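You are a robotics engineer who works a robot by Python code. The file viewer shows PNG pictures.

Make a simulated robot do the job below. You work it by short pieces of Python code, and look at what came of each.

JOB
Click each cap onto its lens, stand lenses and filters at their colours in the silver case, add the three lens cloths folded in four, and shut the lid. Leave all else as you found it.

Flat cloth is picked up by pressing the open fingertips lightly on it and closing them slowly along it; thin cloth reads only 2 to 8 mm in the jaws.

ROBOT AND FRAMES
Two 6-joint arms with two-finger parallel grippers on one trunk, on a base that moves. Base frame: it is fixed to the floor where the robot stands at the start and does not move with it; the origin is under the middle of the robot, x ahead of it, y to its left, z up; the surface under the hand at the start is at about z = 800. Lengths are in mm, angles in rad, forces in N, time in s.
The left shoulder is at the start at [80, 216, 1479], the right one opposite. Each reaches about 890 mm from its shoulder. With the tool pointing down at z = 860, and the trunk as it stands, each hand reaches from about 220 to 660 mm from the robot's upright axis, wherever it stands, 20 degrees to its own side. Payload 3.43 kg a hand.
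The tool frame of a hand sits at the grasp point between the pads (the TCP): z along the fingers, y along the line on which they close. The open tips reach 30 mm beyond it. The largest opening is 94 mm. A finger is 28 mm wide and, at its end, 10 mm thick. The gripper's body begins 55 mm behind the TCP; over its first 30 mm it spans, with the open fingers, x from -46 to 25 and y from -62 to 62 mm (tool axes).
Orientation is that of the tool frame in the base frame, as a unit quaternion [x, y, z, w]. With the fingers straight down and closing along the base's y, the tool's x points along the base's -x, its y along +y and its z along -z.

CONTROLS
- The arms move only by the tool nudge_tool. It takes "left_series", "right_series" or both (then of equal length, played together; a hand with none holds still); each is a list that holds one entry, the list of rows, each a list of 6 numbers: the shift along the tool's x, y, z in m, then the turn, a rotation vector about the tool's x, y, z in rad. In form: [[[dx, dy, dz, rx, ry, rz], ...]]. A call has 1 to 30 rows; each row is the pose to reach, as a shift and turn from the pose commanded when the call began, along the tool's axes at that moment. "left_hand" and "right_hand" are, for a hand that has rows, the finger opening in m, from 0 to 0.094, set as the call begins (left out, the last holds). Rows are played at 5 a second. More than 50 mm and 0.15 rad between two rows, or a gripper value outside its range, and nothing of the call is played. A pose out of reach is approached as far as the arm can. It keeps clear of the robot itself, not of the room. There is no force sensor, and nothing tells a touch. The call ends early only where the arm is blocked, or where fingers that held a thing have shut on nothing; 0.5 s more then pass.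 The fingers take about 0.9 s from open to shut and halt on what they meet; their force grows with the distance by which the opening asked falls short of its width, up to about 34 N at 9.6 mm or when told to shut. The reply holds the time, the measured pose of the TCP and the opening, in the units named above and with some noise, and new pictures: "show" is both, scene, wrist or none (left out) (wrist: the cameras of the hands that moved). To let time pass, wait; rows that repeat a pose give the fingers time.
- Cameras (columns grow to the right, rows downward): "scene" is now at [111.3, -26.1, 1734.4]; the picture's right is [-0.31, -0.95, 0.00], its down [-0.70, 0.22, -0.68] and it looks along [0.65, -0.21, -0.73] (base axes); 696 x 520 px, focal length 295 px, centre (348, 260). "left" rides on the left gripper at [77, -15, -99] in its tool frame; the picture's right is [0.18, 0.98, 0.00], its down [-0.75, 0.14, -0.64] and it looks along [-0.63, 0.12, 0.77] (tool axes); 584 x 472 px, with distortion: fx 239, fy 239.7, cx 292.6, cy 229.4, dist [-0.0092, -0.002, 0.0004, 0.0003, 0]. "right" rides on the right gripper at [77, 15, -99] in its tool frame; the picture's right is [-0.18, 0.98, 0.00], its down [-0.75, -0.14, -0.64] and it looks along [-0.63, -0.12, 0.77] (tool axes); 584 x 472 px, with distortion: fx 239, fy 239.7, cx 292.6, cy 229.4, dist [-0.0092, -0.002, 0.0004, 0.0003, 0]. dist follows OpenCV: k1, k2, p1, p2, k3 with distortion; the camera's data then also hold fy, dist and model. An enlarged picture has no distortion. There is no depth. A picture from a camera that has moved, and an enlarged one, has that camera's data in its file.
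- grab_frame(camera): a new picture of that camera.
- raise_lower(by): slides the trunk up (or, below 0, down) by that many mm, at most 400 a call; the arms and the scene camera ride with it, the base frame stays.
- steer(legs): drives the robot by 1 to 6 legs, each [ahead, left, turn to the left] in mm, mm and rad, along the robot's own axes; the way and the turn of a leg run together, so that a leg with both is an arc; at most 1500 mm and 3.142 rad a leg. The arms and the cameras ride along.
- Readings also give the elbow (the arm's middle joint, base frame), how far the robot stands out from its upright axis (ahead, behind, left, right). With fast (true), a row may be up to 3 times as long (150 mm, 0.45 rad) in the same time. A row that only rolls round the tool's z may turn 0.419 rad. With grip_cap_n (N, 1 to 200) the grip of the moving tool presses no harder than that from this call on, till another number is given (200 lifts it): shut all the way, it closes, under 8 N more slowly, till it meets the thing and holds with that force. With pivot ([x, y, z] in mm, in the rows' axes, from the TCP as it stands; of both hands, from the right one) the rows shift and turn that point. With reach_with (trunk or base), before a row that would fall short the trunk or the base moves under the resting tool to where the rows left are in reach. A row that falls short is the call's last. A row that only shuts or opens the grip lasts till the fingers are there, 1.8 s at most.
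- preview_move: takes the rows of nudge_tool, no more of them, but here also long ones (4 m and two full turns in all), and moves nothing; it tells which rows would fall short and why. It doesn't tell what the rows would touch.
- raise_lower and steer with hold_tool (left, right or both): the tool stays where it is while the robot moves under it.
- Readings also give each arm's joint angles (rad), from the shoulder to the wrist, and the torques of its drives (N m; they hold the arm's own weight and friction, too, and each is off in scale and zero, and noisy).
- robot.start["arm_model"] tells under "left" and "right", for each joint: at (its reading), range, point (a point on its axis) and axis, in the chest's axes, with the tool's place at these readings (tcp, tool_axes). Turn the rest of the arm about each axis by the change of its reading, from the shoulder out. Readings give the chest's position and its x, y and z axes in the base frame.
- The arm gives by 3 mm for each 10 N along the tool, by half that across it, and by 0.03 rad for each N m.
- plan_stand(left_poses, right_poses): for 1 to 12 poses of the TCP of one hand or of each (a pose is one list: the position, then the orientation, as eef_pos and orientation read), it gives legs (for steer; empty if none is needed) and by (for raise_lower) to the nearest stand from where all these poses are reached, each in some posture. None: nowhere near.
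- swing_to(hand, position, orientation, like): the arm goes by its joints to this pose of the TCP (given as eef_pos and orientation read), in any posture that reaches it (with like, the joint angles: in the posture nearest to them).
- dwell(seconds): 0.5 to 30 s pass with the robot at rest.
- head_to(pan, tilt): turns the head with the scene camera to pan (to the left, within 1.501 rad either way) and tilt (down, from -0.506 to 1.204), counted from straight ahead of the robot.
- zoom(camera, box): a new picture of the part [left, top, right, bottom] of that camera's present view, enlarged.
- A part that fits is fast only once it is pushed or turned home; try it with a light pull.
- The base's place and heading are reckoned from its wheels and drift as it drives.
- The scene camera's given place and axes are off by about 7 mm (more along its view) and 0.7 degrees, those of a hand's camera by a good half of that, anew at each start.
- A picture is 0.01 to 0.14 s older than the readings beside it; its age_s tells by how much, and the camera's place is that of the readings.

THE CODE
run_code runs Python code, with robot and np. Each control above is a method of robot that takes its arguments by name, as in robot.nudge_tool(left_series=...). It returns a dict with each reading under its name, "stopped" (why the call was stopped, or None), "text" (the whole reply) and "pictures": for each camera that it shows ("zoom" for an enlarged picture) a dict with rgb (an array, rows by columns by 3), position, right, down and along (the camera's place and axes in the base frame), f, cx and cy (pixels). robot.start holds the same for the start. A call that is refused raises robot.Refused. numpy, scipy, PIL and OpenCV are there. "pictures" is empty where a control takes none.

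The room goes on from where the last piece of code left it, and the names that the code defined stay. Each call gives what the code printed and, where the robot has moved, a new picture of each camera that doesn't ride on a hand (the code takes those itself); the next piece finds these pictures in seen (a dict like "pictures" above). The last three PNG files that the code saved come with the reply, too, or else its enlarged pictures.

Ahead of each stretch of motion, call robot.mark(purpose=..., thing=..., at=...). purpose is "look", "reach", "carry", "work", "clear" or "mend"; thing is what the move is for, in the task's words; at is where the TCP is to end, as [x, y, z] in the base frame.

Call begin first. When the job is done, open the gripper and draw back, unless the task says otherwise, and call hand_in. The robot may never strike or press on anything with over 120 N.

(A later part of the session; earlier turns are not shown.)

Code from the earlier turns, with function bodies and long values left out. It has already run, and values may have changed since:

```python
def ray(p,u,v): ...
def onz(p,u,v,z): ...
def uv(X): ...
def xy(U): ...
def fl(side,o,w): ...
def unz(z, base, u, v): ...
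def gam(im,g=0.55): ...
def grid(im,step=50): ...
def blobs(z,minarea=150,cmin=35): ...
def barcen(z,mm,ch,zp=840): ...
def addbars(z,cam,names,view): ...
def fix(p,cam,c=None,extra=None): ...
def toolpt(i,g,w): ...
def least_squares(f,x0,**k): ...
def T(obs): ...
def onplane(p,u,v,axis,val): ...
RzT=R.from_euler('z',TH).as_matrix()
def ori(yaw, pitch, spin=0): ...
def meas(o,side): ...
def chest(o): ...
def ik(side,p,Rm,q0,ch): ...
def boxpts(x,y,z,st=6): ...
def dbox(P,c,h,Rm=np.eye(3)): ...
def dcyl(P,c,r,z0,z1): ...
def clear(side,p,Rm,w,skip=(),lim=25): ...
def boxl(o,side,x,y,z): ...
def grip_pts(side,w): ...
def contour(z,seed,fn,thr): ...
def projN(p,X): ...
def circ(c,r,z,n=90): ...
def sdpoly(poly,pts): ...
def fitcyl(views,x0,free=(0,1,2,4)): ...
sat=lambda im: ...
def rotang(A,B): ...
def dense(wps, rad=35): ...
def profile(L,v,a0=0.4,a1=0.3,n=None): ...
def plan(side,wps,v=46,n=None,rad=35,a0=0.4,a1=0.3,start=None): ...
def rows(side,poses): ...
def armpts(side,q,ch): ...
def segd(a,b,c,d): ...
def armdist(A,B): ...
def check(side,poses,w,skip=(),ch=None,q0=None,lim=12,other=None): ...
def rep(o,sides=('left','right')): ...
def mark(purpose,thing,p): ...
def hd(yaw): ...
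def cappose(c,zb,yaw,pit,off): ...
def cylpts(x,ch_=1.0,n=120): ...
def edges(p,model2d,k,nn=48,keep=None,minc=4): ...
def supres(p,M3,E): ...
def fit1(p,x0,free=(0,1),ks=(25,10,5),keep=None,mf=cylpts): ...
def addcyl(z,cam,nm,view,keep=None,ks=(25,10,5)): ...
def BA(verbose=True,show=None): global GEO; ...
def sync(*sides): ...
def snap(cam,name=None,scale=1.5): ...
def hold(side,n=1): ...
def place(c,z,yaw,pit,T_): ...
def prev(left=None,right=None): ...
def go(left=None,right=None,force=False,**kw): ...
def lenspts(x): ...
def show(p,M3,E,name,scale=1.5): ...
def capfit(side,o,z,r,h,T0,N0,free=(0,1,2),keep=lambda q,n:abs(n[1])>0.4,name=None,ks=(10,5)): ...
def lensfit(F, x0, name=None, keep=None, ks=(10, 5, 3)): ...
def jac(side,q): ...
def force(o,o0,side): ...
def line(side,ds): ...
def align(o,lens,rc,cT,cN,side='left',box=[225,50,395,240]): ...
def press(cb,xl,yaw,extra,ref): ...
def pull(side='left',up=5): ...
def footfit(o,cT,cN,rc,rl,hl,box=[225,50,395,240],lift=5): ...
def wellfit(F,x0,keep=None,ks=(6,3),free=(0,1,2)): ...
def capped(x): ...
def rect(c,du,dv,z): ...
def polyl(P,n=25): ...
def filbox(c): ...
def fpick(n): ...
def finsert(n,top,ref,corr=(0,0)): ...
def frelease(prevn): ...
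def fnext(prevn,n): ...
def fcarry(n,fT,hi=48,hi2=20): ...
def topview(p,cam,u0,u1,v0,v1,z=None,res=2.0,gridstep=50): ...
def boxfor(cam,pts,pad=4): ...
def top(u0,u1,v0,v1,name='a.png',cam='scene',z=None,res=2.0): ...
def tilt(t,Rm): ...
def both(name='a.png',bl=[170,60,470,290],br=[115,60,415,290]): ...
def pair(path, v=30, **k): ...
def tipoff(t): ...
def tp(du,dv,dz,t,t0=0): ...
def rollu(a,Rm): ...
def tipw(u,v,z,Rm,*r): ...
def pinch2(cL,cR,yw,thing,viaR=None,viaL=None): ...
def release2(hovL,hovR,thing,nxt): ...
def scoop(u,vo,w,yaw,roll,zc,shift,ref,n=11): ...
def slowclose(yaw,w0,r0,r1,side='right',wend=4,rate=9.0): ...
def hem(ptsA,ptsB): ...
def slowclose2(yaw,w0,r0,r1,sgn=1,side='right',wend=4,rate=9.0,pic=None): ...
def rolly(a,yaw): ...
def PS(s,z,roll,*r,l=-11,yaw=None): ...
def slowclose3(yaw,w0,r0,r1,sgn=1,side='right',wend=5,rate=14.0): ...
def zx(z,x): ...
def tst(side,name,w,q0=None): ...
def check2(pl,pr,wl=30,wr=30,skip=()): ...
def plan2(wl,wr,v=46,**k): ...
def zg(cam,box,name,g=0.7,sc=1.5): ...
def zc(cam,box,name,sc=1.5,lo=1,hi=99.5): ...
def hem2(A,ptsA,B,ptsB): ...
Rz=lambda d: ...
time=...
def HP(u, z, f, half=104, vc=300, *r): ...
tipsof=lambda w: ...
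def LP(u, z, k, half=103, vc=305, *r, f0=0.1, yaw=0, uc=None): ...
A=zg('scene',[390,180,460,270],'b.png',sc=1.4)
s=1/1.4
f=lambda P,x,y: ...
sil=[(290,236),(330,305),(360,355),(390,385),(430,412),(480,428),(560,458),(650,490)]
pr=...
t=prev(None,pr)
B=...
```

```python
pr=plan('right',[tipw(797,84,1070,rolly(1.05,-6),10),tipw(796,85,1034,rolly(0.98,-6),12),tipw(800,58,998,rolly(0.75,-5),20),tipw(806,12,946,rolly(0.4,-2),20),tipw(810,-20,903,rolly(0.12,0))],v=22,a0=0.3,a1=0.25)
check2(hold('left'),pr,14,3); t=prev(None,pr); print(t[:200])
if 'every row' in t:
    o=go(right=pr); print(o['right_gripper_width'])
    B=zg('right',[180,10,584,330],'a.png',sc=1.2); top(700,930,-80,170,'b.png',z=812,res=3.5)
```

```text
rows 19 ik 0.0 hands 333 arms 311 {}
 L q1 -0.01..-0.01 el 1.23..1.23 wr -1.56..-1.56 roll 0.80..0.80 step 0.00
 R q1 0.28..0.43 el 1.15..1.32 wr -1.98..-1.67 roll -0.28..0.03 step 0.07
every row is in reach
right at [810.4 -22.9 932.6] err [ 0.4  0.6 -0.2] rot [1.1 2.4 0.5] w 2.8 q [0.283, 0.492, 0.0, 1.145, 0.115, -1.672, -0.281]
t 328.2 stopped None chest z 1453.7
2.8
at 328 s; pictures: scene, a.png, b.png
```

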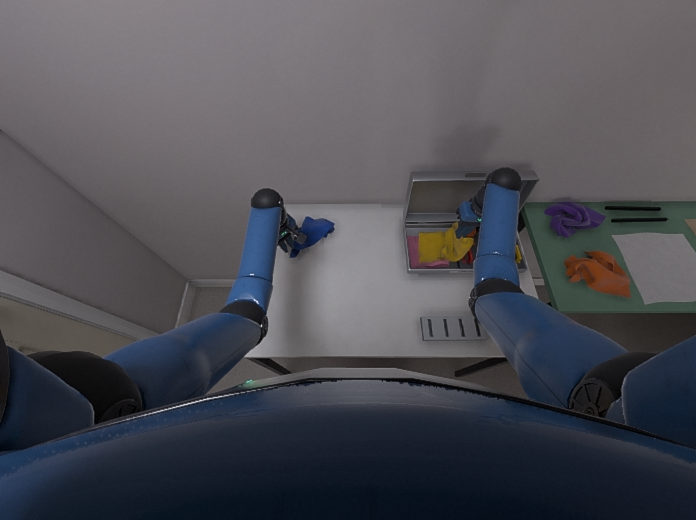

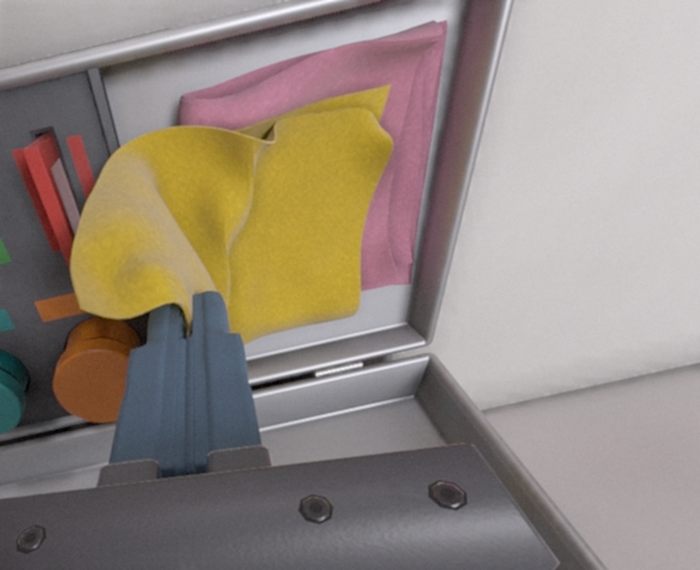

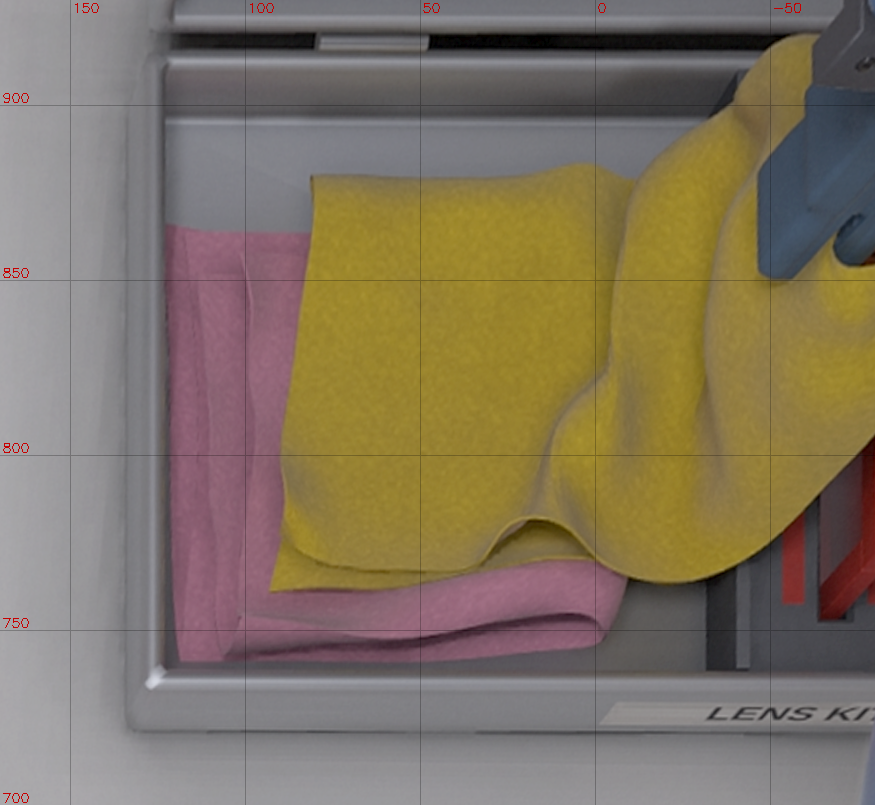

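```python
mark('mend','yellow lens cloth',np.array([806,-24,933.]))
pa=plan('right',[tipw(802,22,960,rolly(0.45,-2),20),tipw(794,75,1030,rolly(0.9,-6),20),tipw(790,107,1056,rolly(1.0,-6))],v=32,a0=0.25,a1=0.4)
check2(hold('left'),pa,14,3); t=prev(None,pa); print(t[:200])
if 'every row' in t:
    o=go(right=pa); time.sleep(0.6)
    B=zg('right',[0,40,320,300],'a.png',sc=1.4); A=zg('scene',[390,180,460,270],'b.png',sc=1.4)
```

```text
rows 12 ik 0.0 hands 320 arms 311 {}
 L q1 -0.01..-0.01 el 1.23..1.23 wr -1.56..-1.56 roll 0.80..0.80 step 0.00
 R q1 0.29..0.41 el 1.16..1.40 wr -1.95..-1.69 roll -0.28..0.07 step 0.10
every row is in reach
right at [ 787.6   83.  1072.2] err [ 0.2  1.1 -0. ] rot [-3.7  4.5  2.6] w 2.8 q [0.384, 0.422, 0.0, 1.407, 1.047, -1.951, 0.073]
t 331.2 stopped None chest z 1453.7
at 333 s; pictures: scene, a.png, b.png
```

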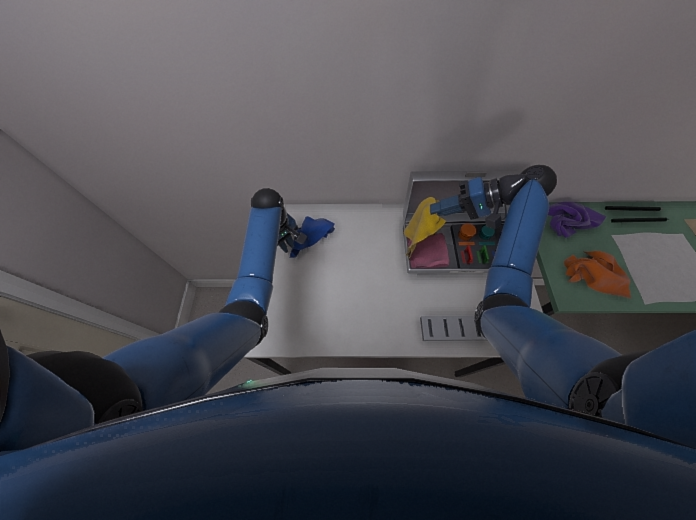

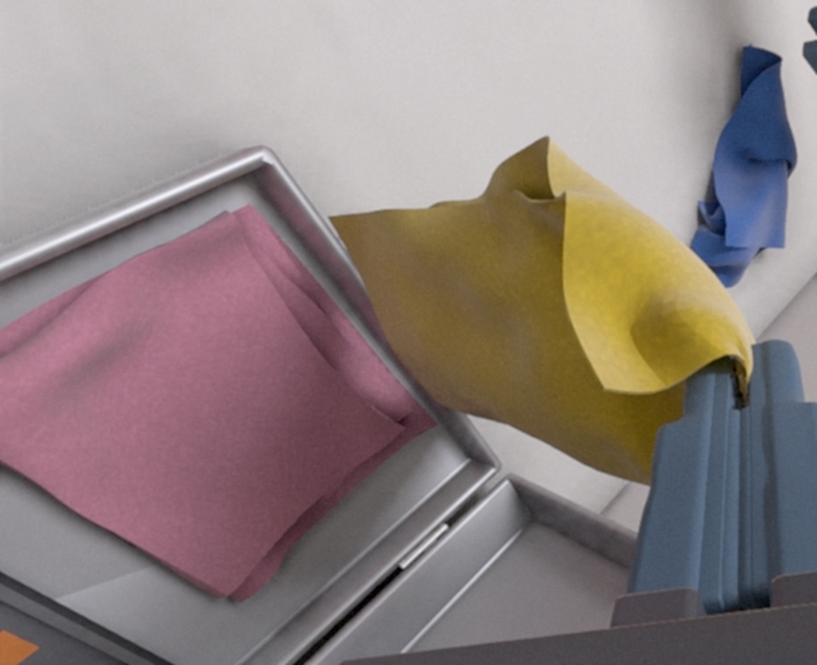

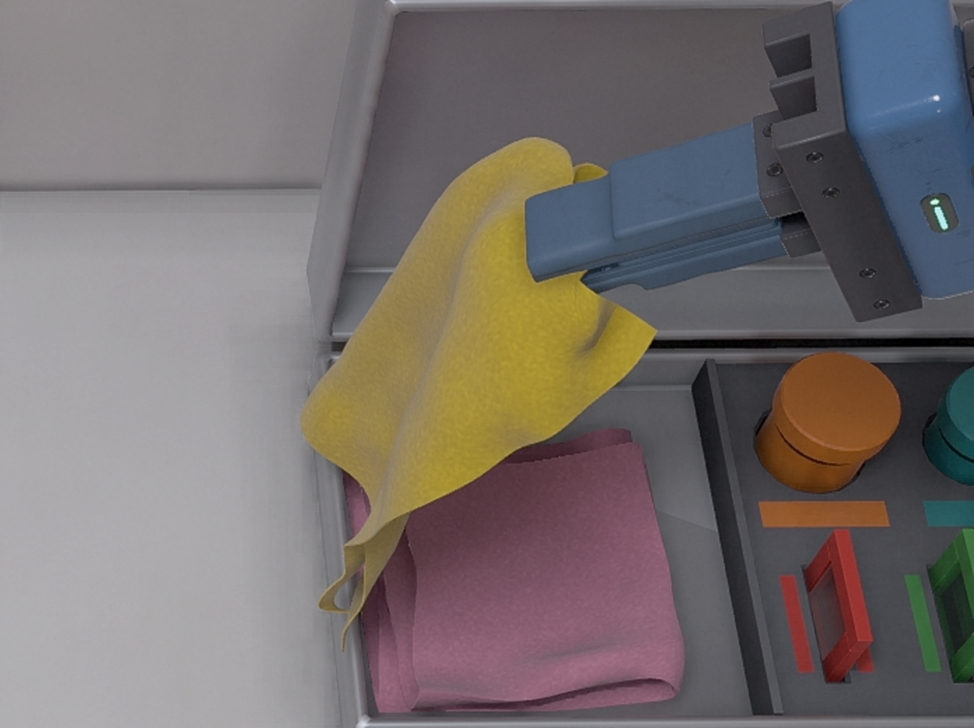

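```python
print('low near',T([f(B,329,217),f(A,343,650)]))
pr=plan('right',[tipw(792,88,1058,rolly(1.03,-6),8),tipw(793,86,1017,rolly(1.03,-6))],v=9,a0=0.25,a1=0.25)
t=prev(None,pr); print(t[:200],len(pr))
if 'every row' in t:
    o=go(right=pr)
    B=zg('right',[0,40,320,300],'a.png',sc=1.4); A=zg('scene',[390,180,460,270],'b.png',sc=1.4)
```

```text
low near (array([757.1, 134.7, 833.8]), [1.3, 1.3])
every row is in reach 10
right at [ 791.    61.  1032.3] err [ 0.7  0.6 -0.1] rot [1.2 2.2 2.3] w 2.8 q [0.429, 0.454, 0.0, 1.213, 1.031, -1.906, -0.089]
t 335.5 stopped None chest z 1453.7
at 336 s; pictures: scene, a.png, b.png
```

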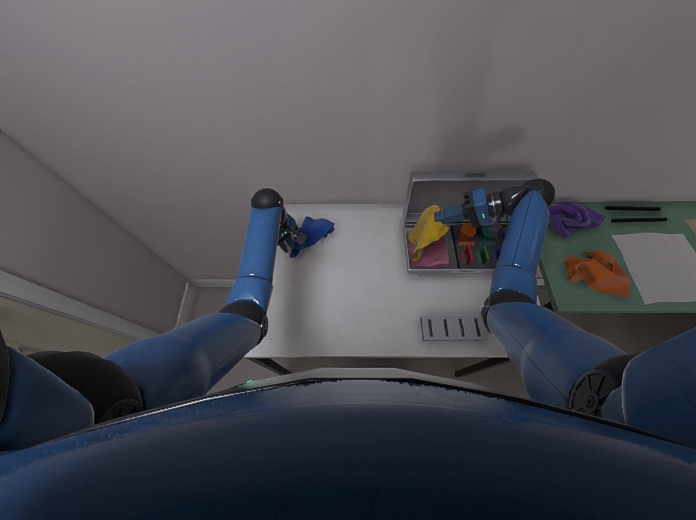

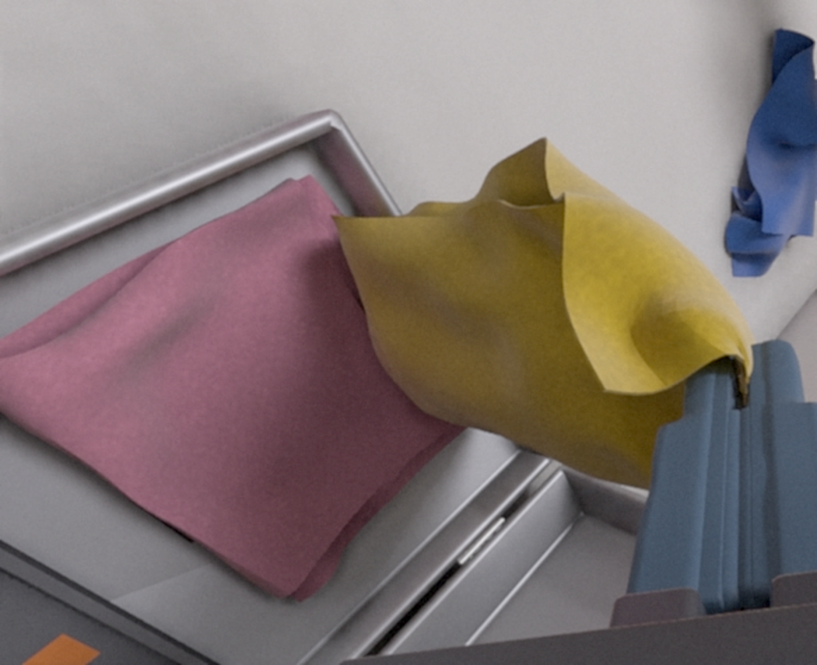

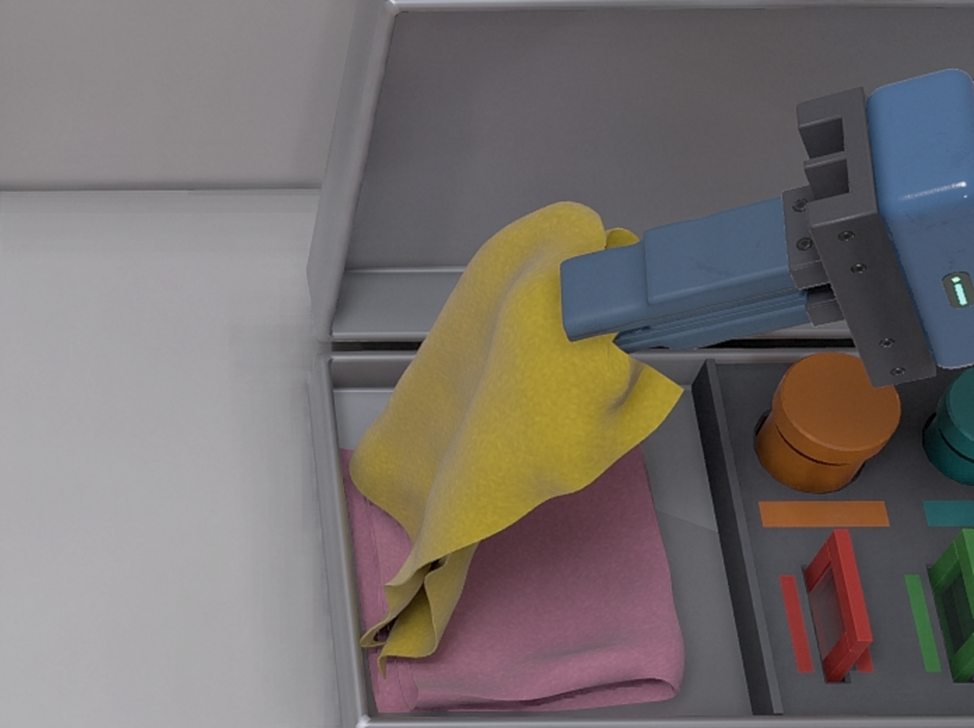

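```python
print('low near',T([f(B,332,216),f(A,384,676)]))
pr=plan('right',[tipw(798,52,988,rolly(0.8,-5),20),tipw(804,6,943,rolly(0.42,-2),20),tipw(808,-32,903,rolly(0.12,0))],v=20,a0=0.3,a1=0.25)
check2(hold('left'),pr,14,3); t=prev(None,pr); print(t[:200])
if 'every row' in t:
    mark('work','yellow lens cloth',np.array([810,100,850.]))
    o=go(right=pr); print(o['right_gripper_width'])
    B=zg('right',[180,10,584,330],'a.png',sc=1.2); top(700,930,-80,170,'b.png',z=812,res=3.5)
```

```text
low near (array([757.8, 114.9, 811.6]), [0.2, 0.2])
rows 18 ik 0.0 hands 339 arms 311 {}
 L q1 -0.01..-0.01 el 1.23..1.23 wr -1.56..-1.56 roll 0.80..0.80 step 0.00
 R q1 0.31..0.43 el 1.14..1.21 wr -1.91..-1.67 roll -0.30..-0.09 step 0.06
every row is in reach
right at [808.1 -34.3 932.5] err [ 0.1  1.3 -0.3] rot [2.7 4.6 2.7] w 2.8 q [0.305, 0.501, 0.0, 1.131, 0.115, -1.676, -0.304]
t 339.5 stopped None chest z 1453.7
2.8
at 340 s; pictures: scene, a.png, b.png
```

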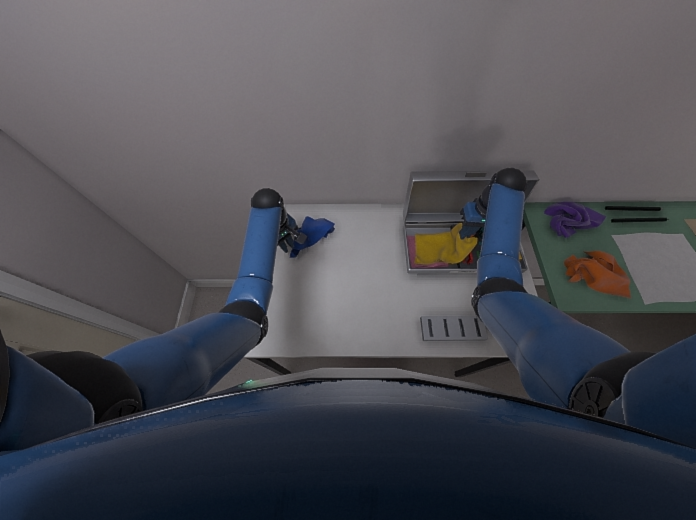

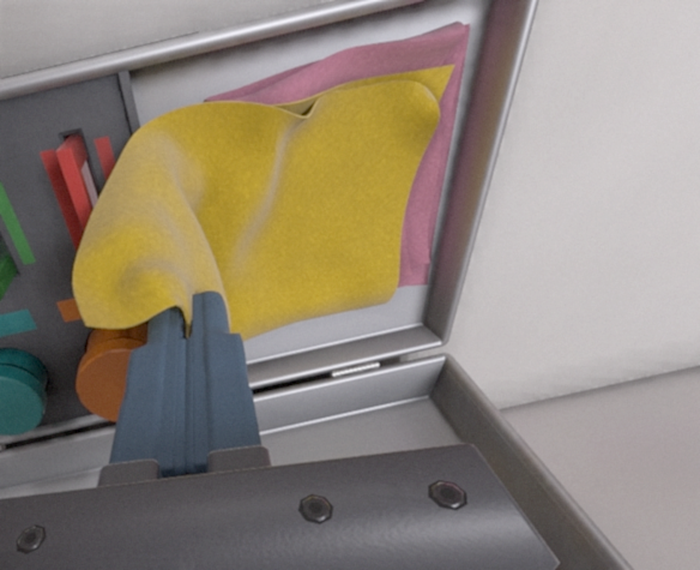

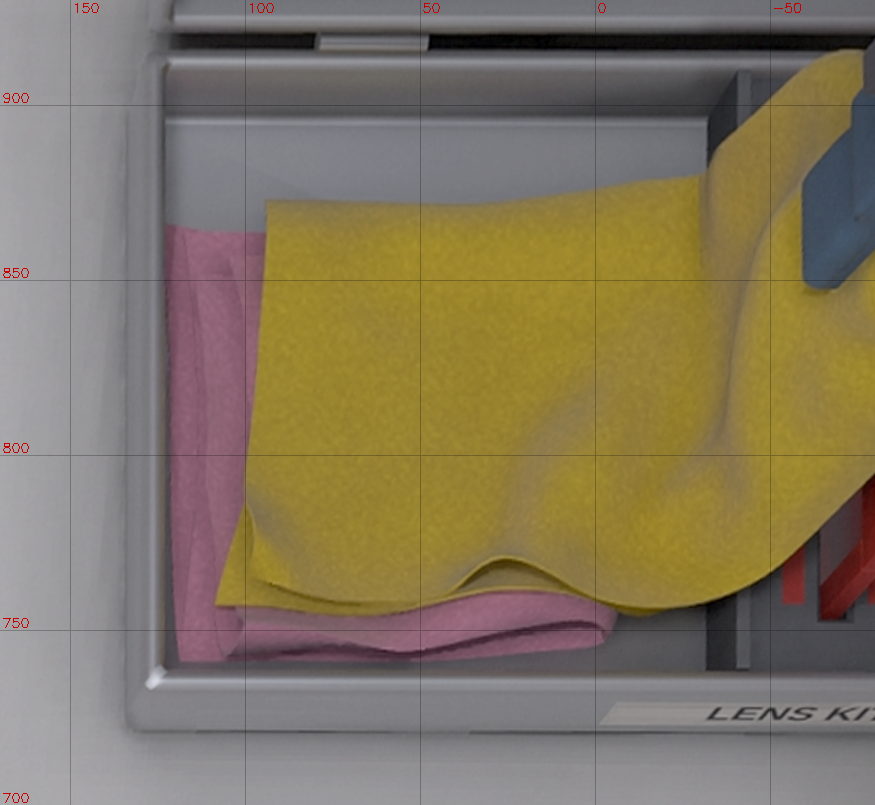

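```python
pr=plan('right',[tipw(810,14,897,rolly(-0.15,0),25),tipw(812,58,862,rolly(-0.45,-1),20),tipw(812,78,832,rolly(-0.6,-2))],v=24,a0=0.25,a1=0.3)
check2(hold('left'),pr,14,3,('case',)); t=prev(None,pr); print(t[:200])
if 'every row' in t:
    o=go(right=pr); print(o['right_gripper_width'])
    B=zg('right',[60,10,464,330],'a.png',sc=1.2); top(700,930,-80,170,'b.png',z=816,res=3.5)
```

```text
rows 13 ik 0.0 hands 173 arms 205 {}
 L q1 -0.01..-0.01 el 1.23..1.23 wr -1.56..-1.56 roll 0.80..0.80 step 0.00
 R q1 -0.22..0.29 el 0.58..1.22 wr -1.67..-1.39 roll -0.29..0.41 step 0.14
every row is in reach
right at [812.3  95.7 856.6] err [-0.3  0.7 -0.2] rot [2.3 2.6 1.5] w 2.8 q [-0.218, 0.607, 0.0, 0.586, -0.588, -1.395, 0.41]
t 342.5 stopped None chest z 1453.7
2.8
at 343 s; pictures: scene, a.png, b.png
```

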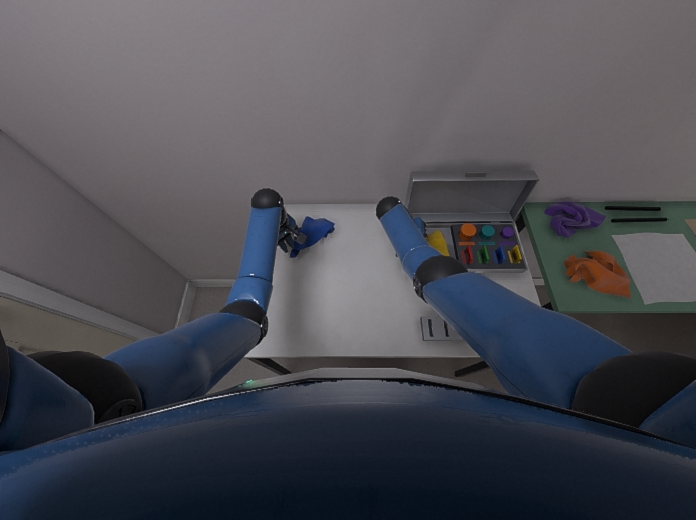

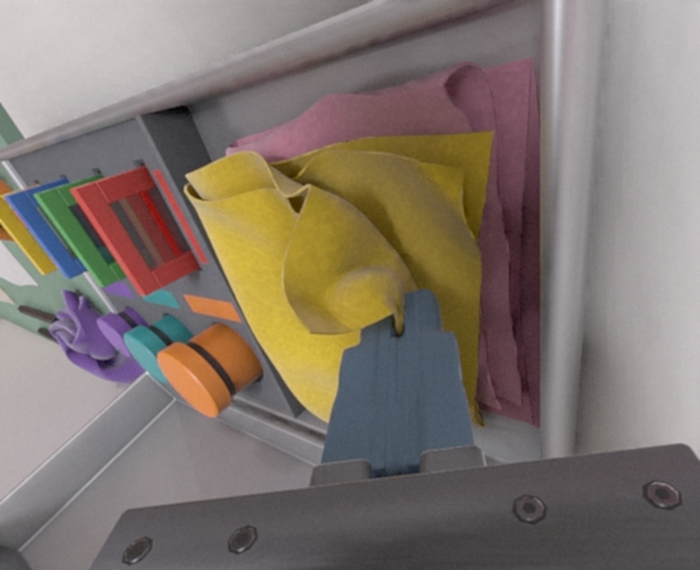

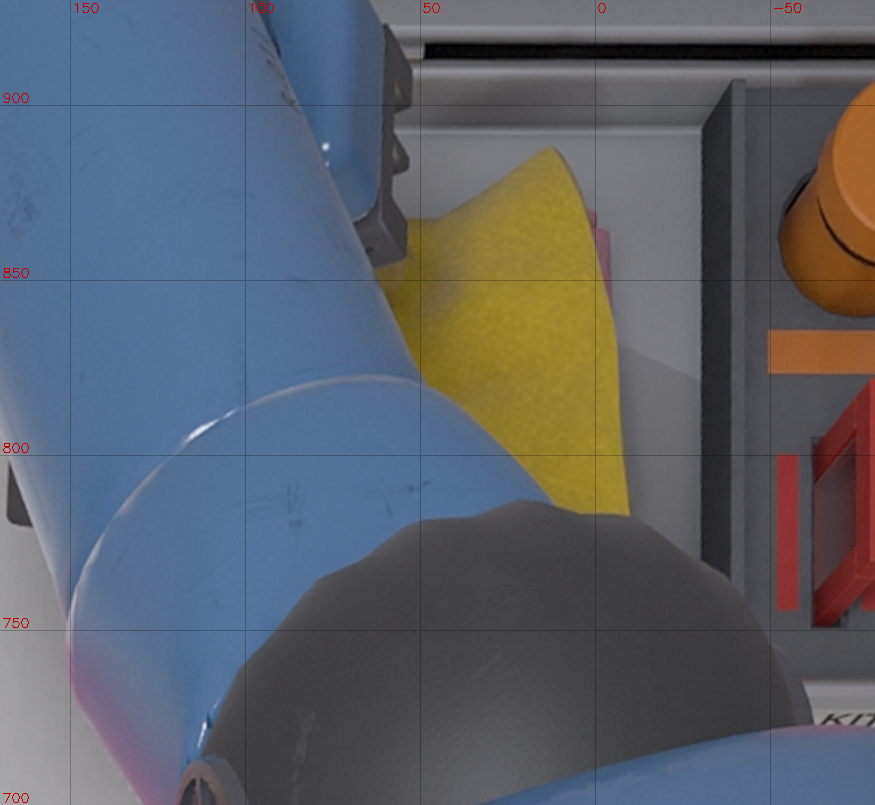

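```python
mark('clear','yellow lens cloth',np.array([790,130,920.]))
o=go(right=hold('right'),rw=20,grip_cap_n=200,quiet=True)
pr=plan('right',[tipw(812,94,835,rolly(-0.6,-2),6),tipw(812,107,847,rolly(-0.55,-2),8),tipw(806,112,880,rolly(-0.3,-2),15),tipw(780,60,925,rolly(0.35,0))],v=22,a0=0.5,a1=0.25)
check2(hold('left'),pr,14,20,('case',)); t=prev(None,pr); print(t[:200])
for w in pr[:6]:
    G=w[0]+grip_pts('right',20)['finger']@w[1].T; m=(G[:,1]>122)&(G[:,1]<138); print(np.round(tipsof(w)),G[:,2].min().round(),G[m,2].min().round() if m.any() else None)
if 'every row' in t:
    o=go(right=pr)
    B=zg('right',[100,0,504,330],'a.png',sc=1.2); top(700,930,-80,170,'b.png',z=816,res=3.5)
```

```text
rows 18 ik 0.0 hands 161 arms 187 {}
 L q1 -0.01..-0.01 el 1.23..1.23 wr -1.56..-1.56 roll 0.80..0.80 step 0.00
 R q1 -0.25..0.25 el 0.57..1.37 wr -1.81..-1.40 roll -0.18..0.43 step 0.14
every row is in reach
[812.  88. 834.] 822.0 839.0
[812. 104. 845.] 834.0 834.0
[811. 108. 854.] 844.0 844.0
[809. 109. 862.] 853.0 853.0
[808. 111. 871.] 863.0 863.0
[806. 111. 878.] 872.0 872.0
right at [780.4  50.7 953.4] err [0.4 1.  0.2] rot [-4.2 -1.6  0.1] w 20.0 q [0.244, 0.375, 0.0, 1.363, 0.346, -1.812, -0.182]
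t 347.6 stopped None chest z 1453.7
at 348 s; pictures: scene, a.png, b.png
```

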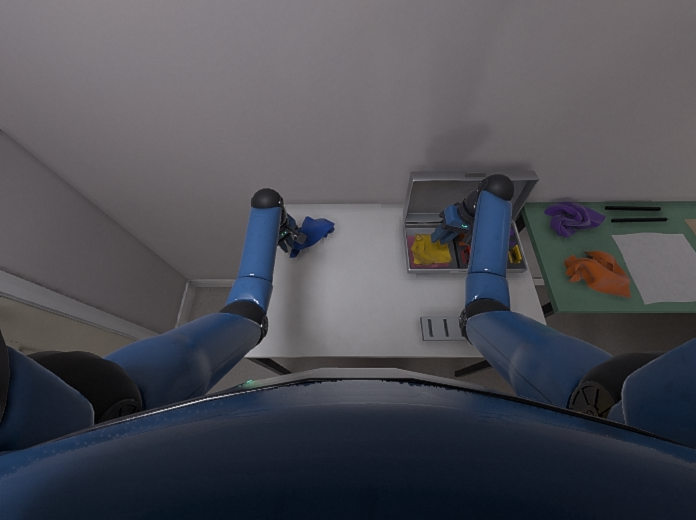

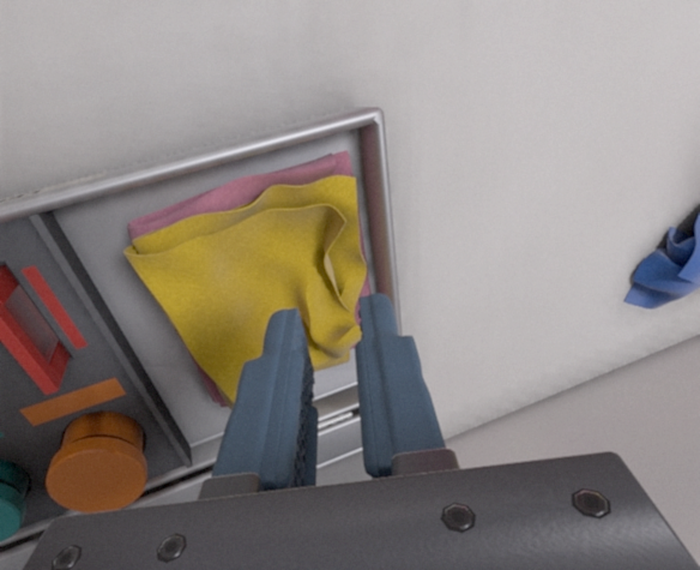

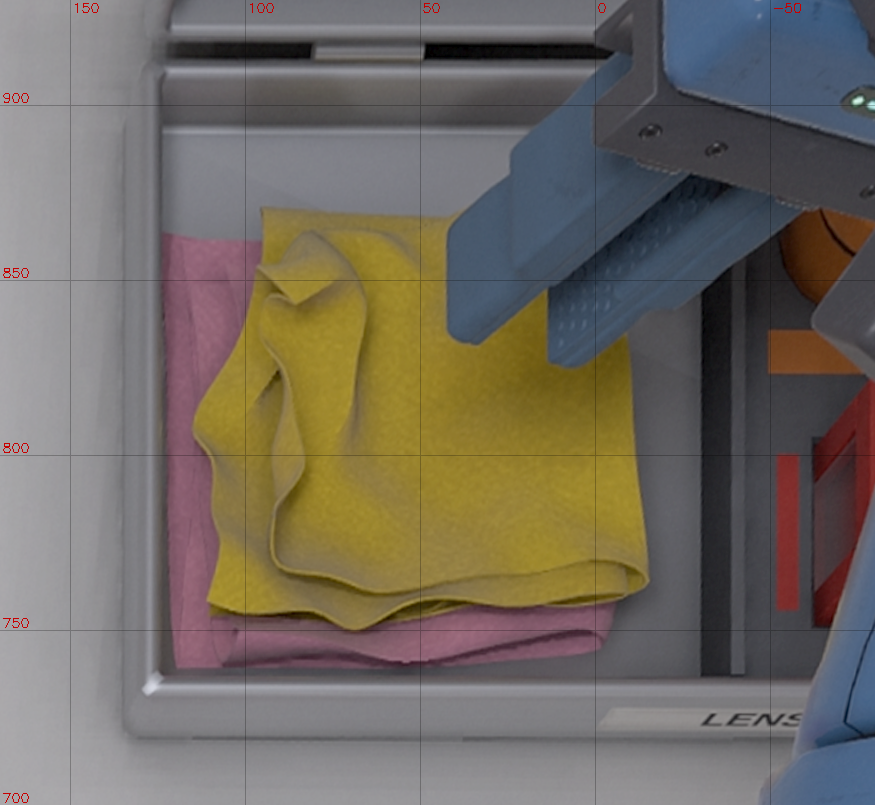

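```python
B=zc('right',[230,70,370,240],'a.png',sc=1.4); A=zc('scene',[405,228,445,270],'b.png',sc=1.3)
```

```text
at 348 s; pictures: a.png, b.png
```

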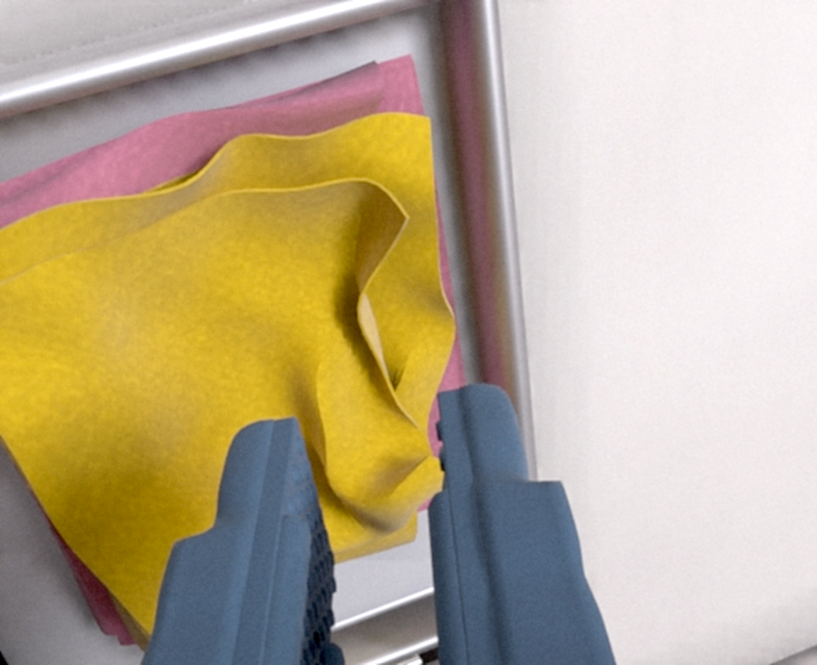

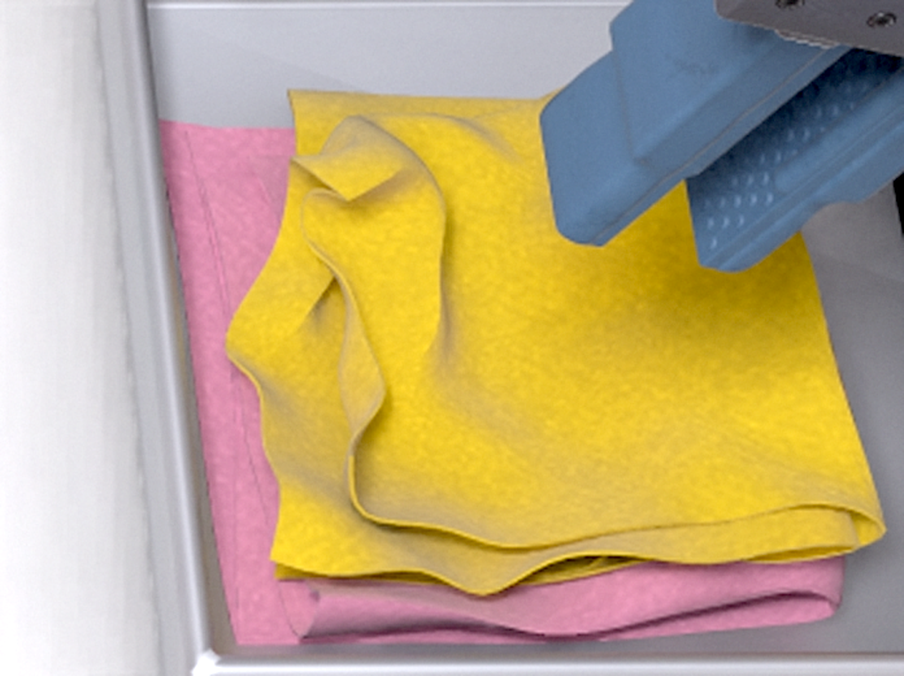

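```python
fa=lambda x,y:(A,x/1.3,y/1.3); fb=lambda x,y:(B,x/1.4,y/1.4)
for n,a,b in [('top corner',(356,507),(408,218)),('curl',(384,390),(360,300)),('2nd corner',(272,560),(430,117)),('2nd hem',(228,350),(453,320)),('far lump',(350,200),(428,457)),('far top',(360,117),(390,528)),('bottom far',(289,91),(415,540)),('near wave',(485,594),(245,135))]:
    print(n,T([fa(*a),fb(*b)]))
```

```text
top corner (array([764.3,  99. , 838.9]), [5.4, 5.4])
curl (array([786.9,  87.9, 833.9]), [0.7, 0.7])
2nd corner (array([752.7, 113.6, 828. ]), [0.5, 0.5])
2nd hem (array([804.6, 115.5, 820.3]), [0.1, 0.1])
far lump (array([824.9,  93.5, 847.6]), [0.4, 0.4])
far top (array([855.3,  84.3, 829.1]), [0.3, 0.3])
bottom far (array([871.4,  94.8, 815.3]), [0.5, 0.5])
near wave (array([746.1,  71.3, 825.8]), [0.8, 0.8])
at 348 s; pictures: none, as the robot has not moved
```

```python
mark('work','yellow lens cloth',np.array([842,112,855.]))
pr=plan('right',[tipw(815,42,850,rolly(0.05,8),15),tipw(822,54,824,rolly(-0.05,8),8),tipw(842,106,823,rolly(-0.2,8),5),tipw(840,108,860,rolly(-0.15,5),12),tipw(790,70,925,rolly(0.3,0))],v=20,a0=0.2,a1=0.2)
check2(hold('left'),pr,14,2,('case',)); t=prev(None,pr); print(t[:200])
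for w in pr:
    G=w[0]+grip_pts('right',2)['finger']@w[1].T; m=(G[:,2]<833); print(np.round(tipsof(w)),G[m,1].max().round() if m.any() else None,end=' | ')
if 'every row' in t:
    o=go(right=pr,rw=0,grip_cap_n=20)
    B=zc('right',[200,40,400,240],'a.png',sc=1.4); top(700,930,-80,170,'b.png',z=816,res=3.5)
```

```text
rows 24 ik 0.0 hands 255 arms 269 {}
 L q1 -0.01..-0.01 el 1.23..1.23 wr -1.56..-1.56 roll 0.80..0.80 step 0.00
 R q1 -0.10..0.24 el 0.74..1.35 wr -1.80..-1.31 roll -0.28..0.01 step 0.11
every row is in reach
[781.  59. 922.] None | [784.  58. 917.] None | [787.  56. 909.] None | [792.  54. 898.] None | [799.  50. 884.] None | [805.  47. 871.] None | [811.  44. 858.] None | [817.  45. 844.] None | [821.  52. 828.] 66.0 | [827.  66. 824.] 81.0 | [833.  83. 823.] 98.0 | [840. 100. 823.] 116.0 | [841. 107. 836.] None | [840. 107. 855.] None | [835. 104. 866.] None | [829.  99. 874.] None | [822.  95. 882.] None | [816.  90. 891.] None | [809.  85. 899.] None | [803.  80. 908.] None | [798.  76. 915.] None | [794.  73. 920.] None | [791.  71. 923.] None | [790.  70. 925.] None | right at [789.7  62.2 953.9] err [-0.3  1.   0.2] rot [-1.4 -1.2  3.4] w 0.0 q [0.199, 0.389, 0.0, 1.353, 0.3, -1.792, -0.15]
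t 352.7 stopped None chest z 1453.7
at 353 s; pictures: scene, a.png, b.png
```

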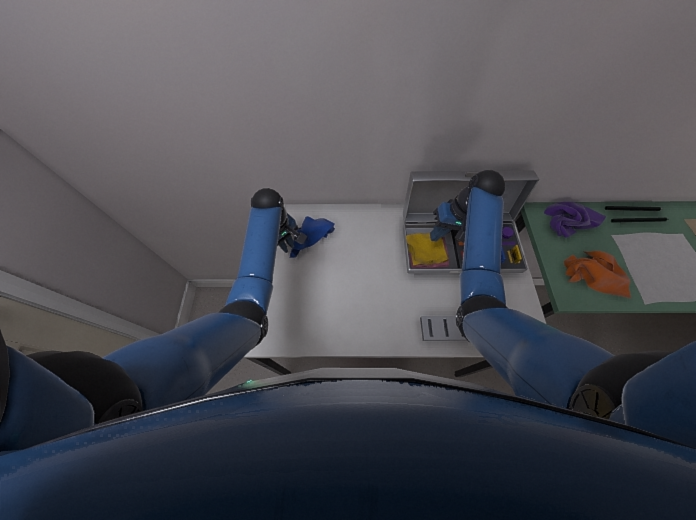

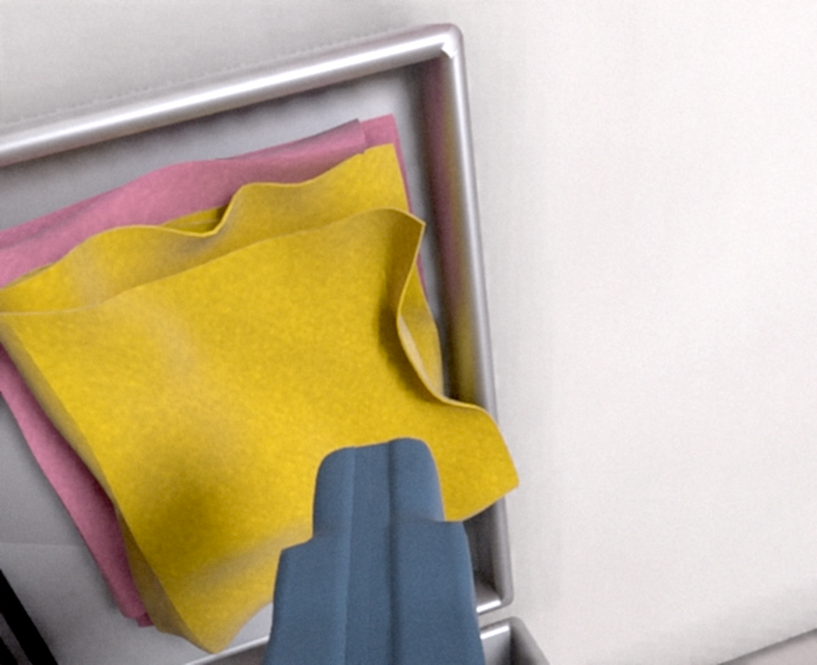

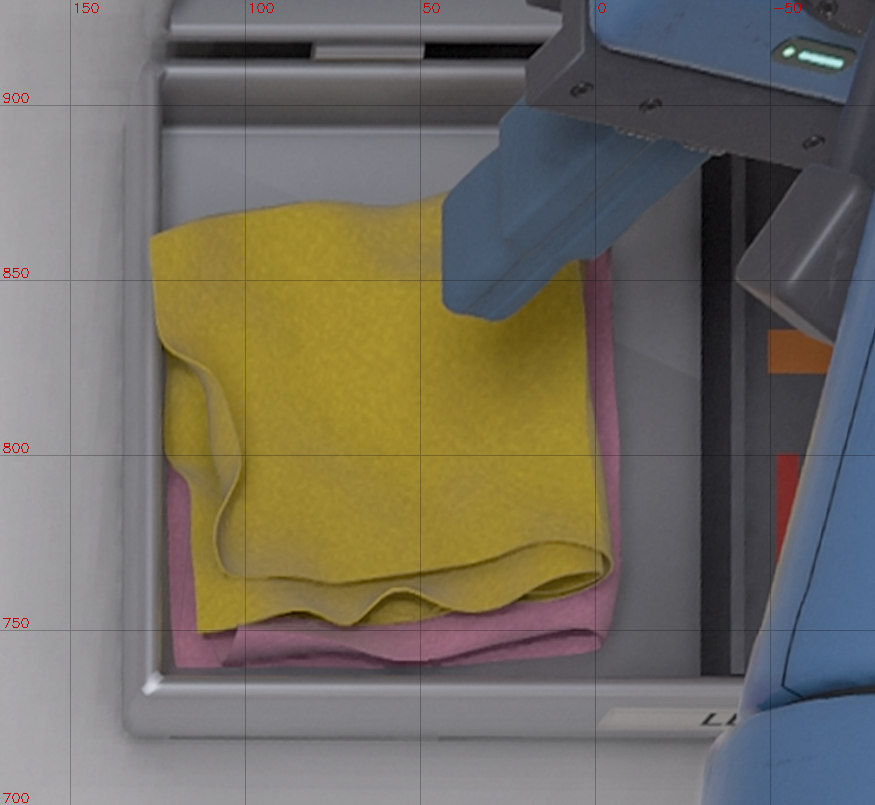

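```python
A=zc('scene',[400,228,445,270],'a.png',sc=1.3)
```

```text
at 353 s; pictures: a.png
```

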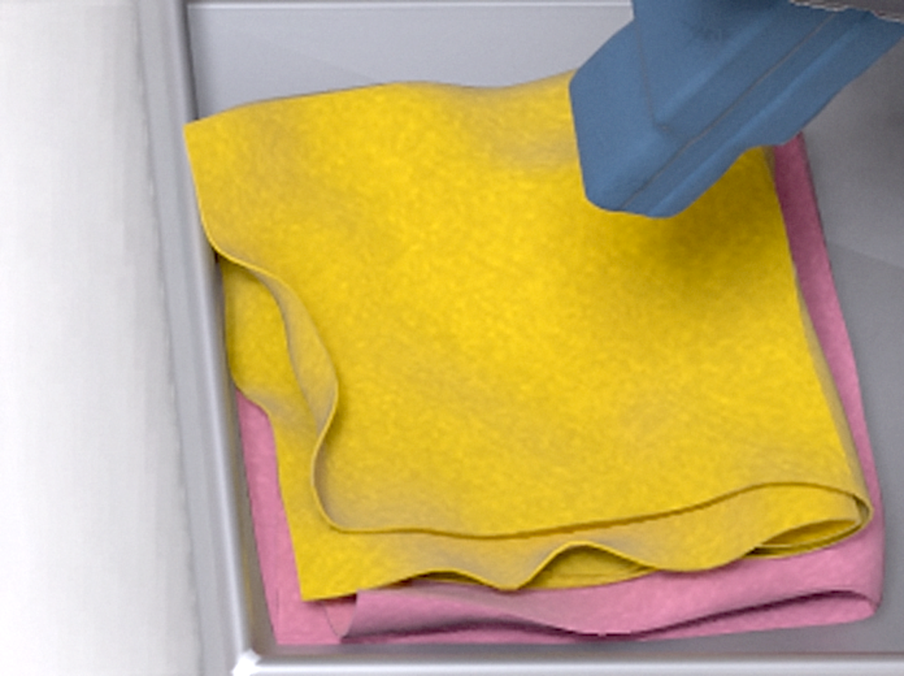

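```python
for n,a,b in [('far corner',(185,126),(518,485)),('hem',(213,248),(487,412)),('curl',(336,385),(398,322)),('top corner',(313,480),(424,224)),('2nd corner',(302,599),(393,145))]:
    print(n,T([fa(*a),fb(*b)]))
hem2(B,[(470/1.4,517/1.4),(270/1.4,605/1.4),(245/1.4,625/1.4)],A,[(x/1.3,y/1.3) for x,y in [(185,126),(260,100),(400,83),(500,90),(570,72)]]);
```

```text
far corner (array([847.3, 132.3, 840.6]), [0.3, 0.3])
hem (array([823.3, 127.4, 832. ]), [0.7, 0.7])
curl (array([790.5, 104.8, 830.1]), [0.5, 0.5])
top corner (array([765.2, 113.7, 837.8]), [0.1, 0.1])
2nd corner (array([748.9, 114.2, 817.9]), [0.5, 0.5])
(335.7142857142857, 369.28571428571433) [210.  76.] [851.9 114.  843. ] [0. 0.]
(192.85714285714286, 432.14285714285717) [438.  55.] [872.5  44.4 822.6] [1.7 1.7]
(175.0, 446.42857142857144) [438.  55.] [894.1  33.6 794.2] [5.1 5.1]
at 353 s; pictures: none, as the robot has not moved
```

```python
mark('mend','yellow lens cloth',np.array([843,76,850.]))
pr=plan('right',[tipw(838,96,862,rolly(0.1,0),14),tipw(843,96,821,rolly(0.08,0),4),tipw(845,75,820,rolly(0.08,0),4),tipw(842,73,858,rolly(0.1,0),12),tipw(775,75,925,rolly(0.35,-10))],v=20,a0=0.2,a1=0.2)
check2(hold('left'),pr,14,2,('case',)); t=prev(None,pr); print(t[:200])
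print([np.round(tipsof(w)).tolist() for w in pr])
if 'every row' in t:
    o=go(right=pr)
    B=zc('right',[200,40,400,240],'a.png',sc=1.4); top(700,930,-80,170,'b.png',z=816,res=3.5)
```

```text
rows 19 ik 0.0 hands 302 arms 311 {}
 L q1 -0.01..-0.01 el 1.23..1.23 wr -1.56..-1.56 roll 0.80..0.80 step 0.00
 R q1 0.04..0.22 el 0.65..1.46 wr -1.78..-1.28 roll -0.15..0.01 step 0.14
every row is in reach
[[792.0, 71.0, 922.0], [796.0, 74.0, 916.0], [803.0, 77.0, 908.0], [812.0, 82.0, 896.0], [822.0, 88.0, 882.0], [833.0, 93.0, 868.0], [839.0, 96.0, 851.0], [842.0, 96.0, 832.0], [844.0, 89.0, 821.0], [845.0, 75.0, 825.0], [843.0, 74.0, 844.0], [838.0, 73.0, 861.0], [826.0, 74.0, 874.0], [813.0, 74.0, 887.0], [800.0, 74.0, 899.0], [790.0, 75.0, 910.0], [783.0, 75.0, 917.0], [778.0, 75.0, 922.0], [775.0, 75.0, 925.0]]
right at [773.8  65.6 953.1] err [ 0.6  0.8 -0.1] rot [-6.5  1.9  3. ] w 0.0 q [0.22, 0.312, 0.0, 1.456, 0.351, -1.777, 0.017]
t 356.8 stopped None chest z 1453.7
at 357 s; pictures: scene, a.png, b.png
```

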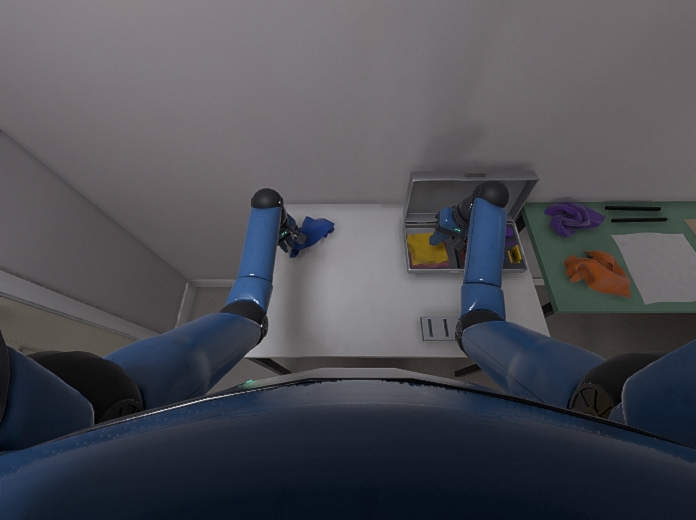

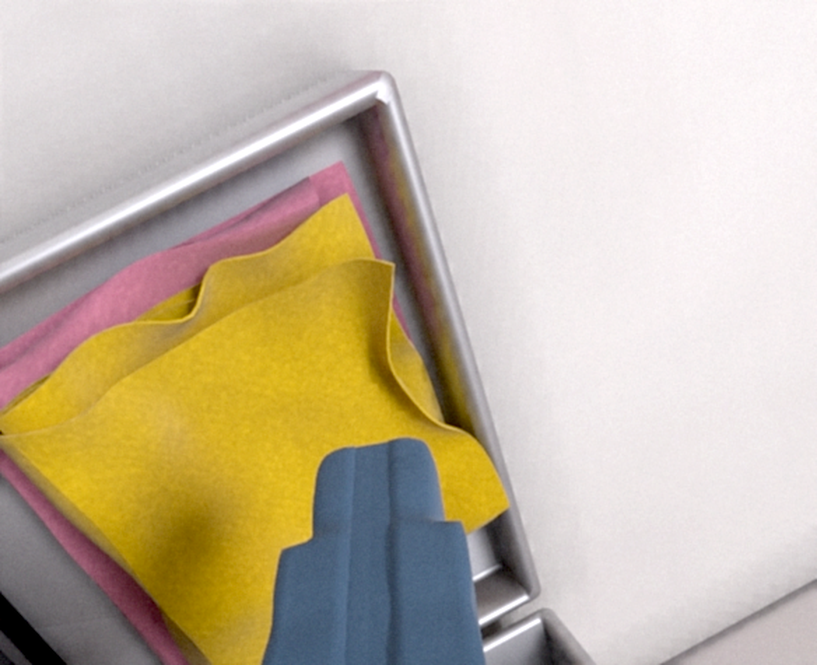

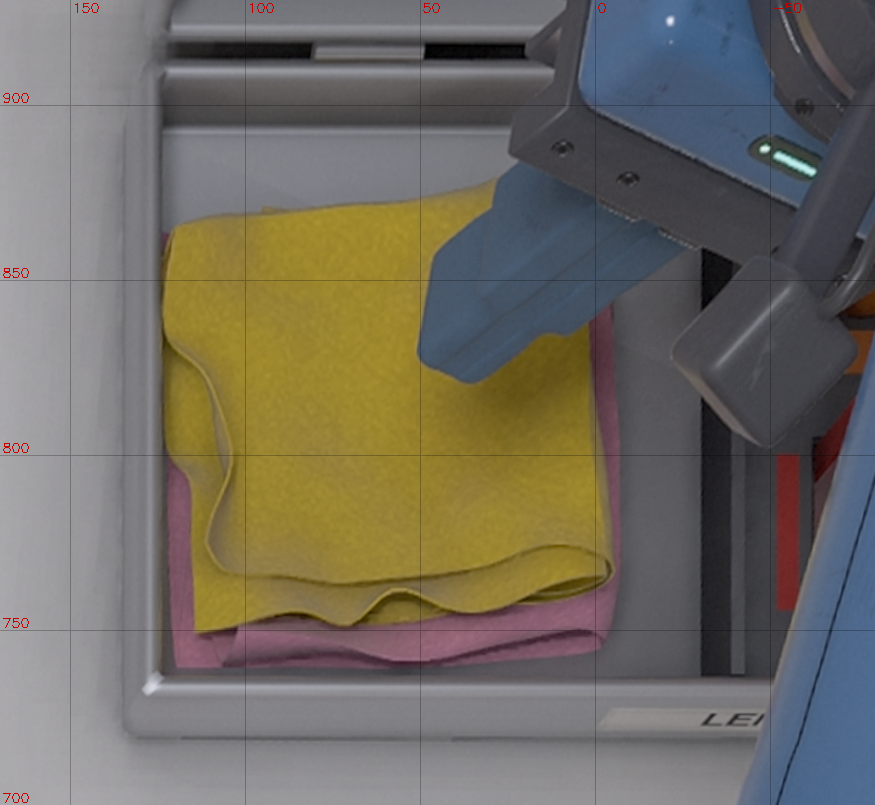

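```python
A=zc('scene',[400,228,445,270],'a.png',sc=1.3); Lp=zc('left',[10,30,350,230],'b.png',sc=1.7); A2=zg('scene',[280,205,345,265],'c.png',sc=1.4)
```

```text
at 357 s; pictures: a.png, b.png, c.png
```

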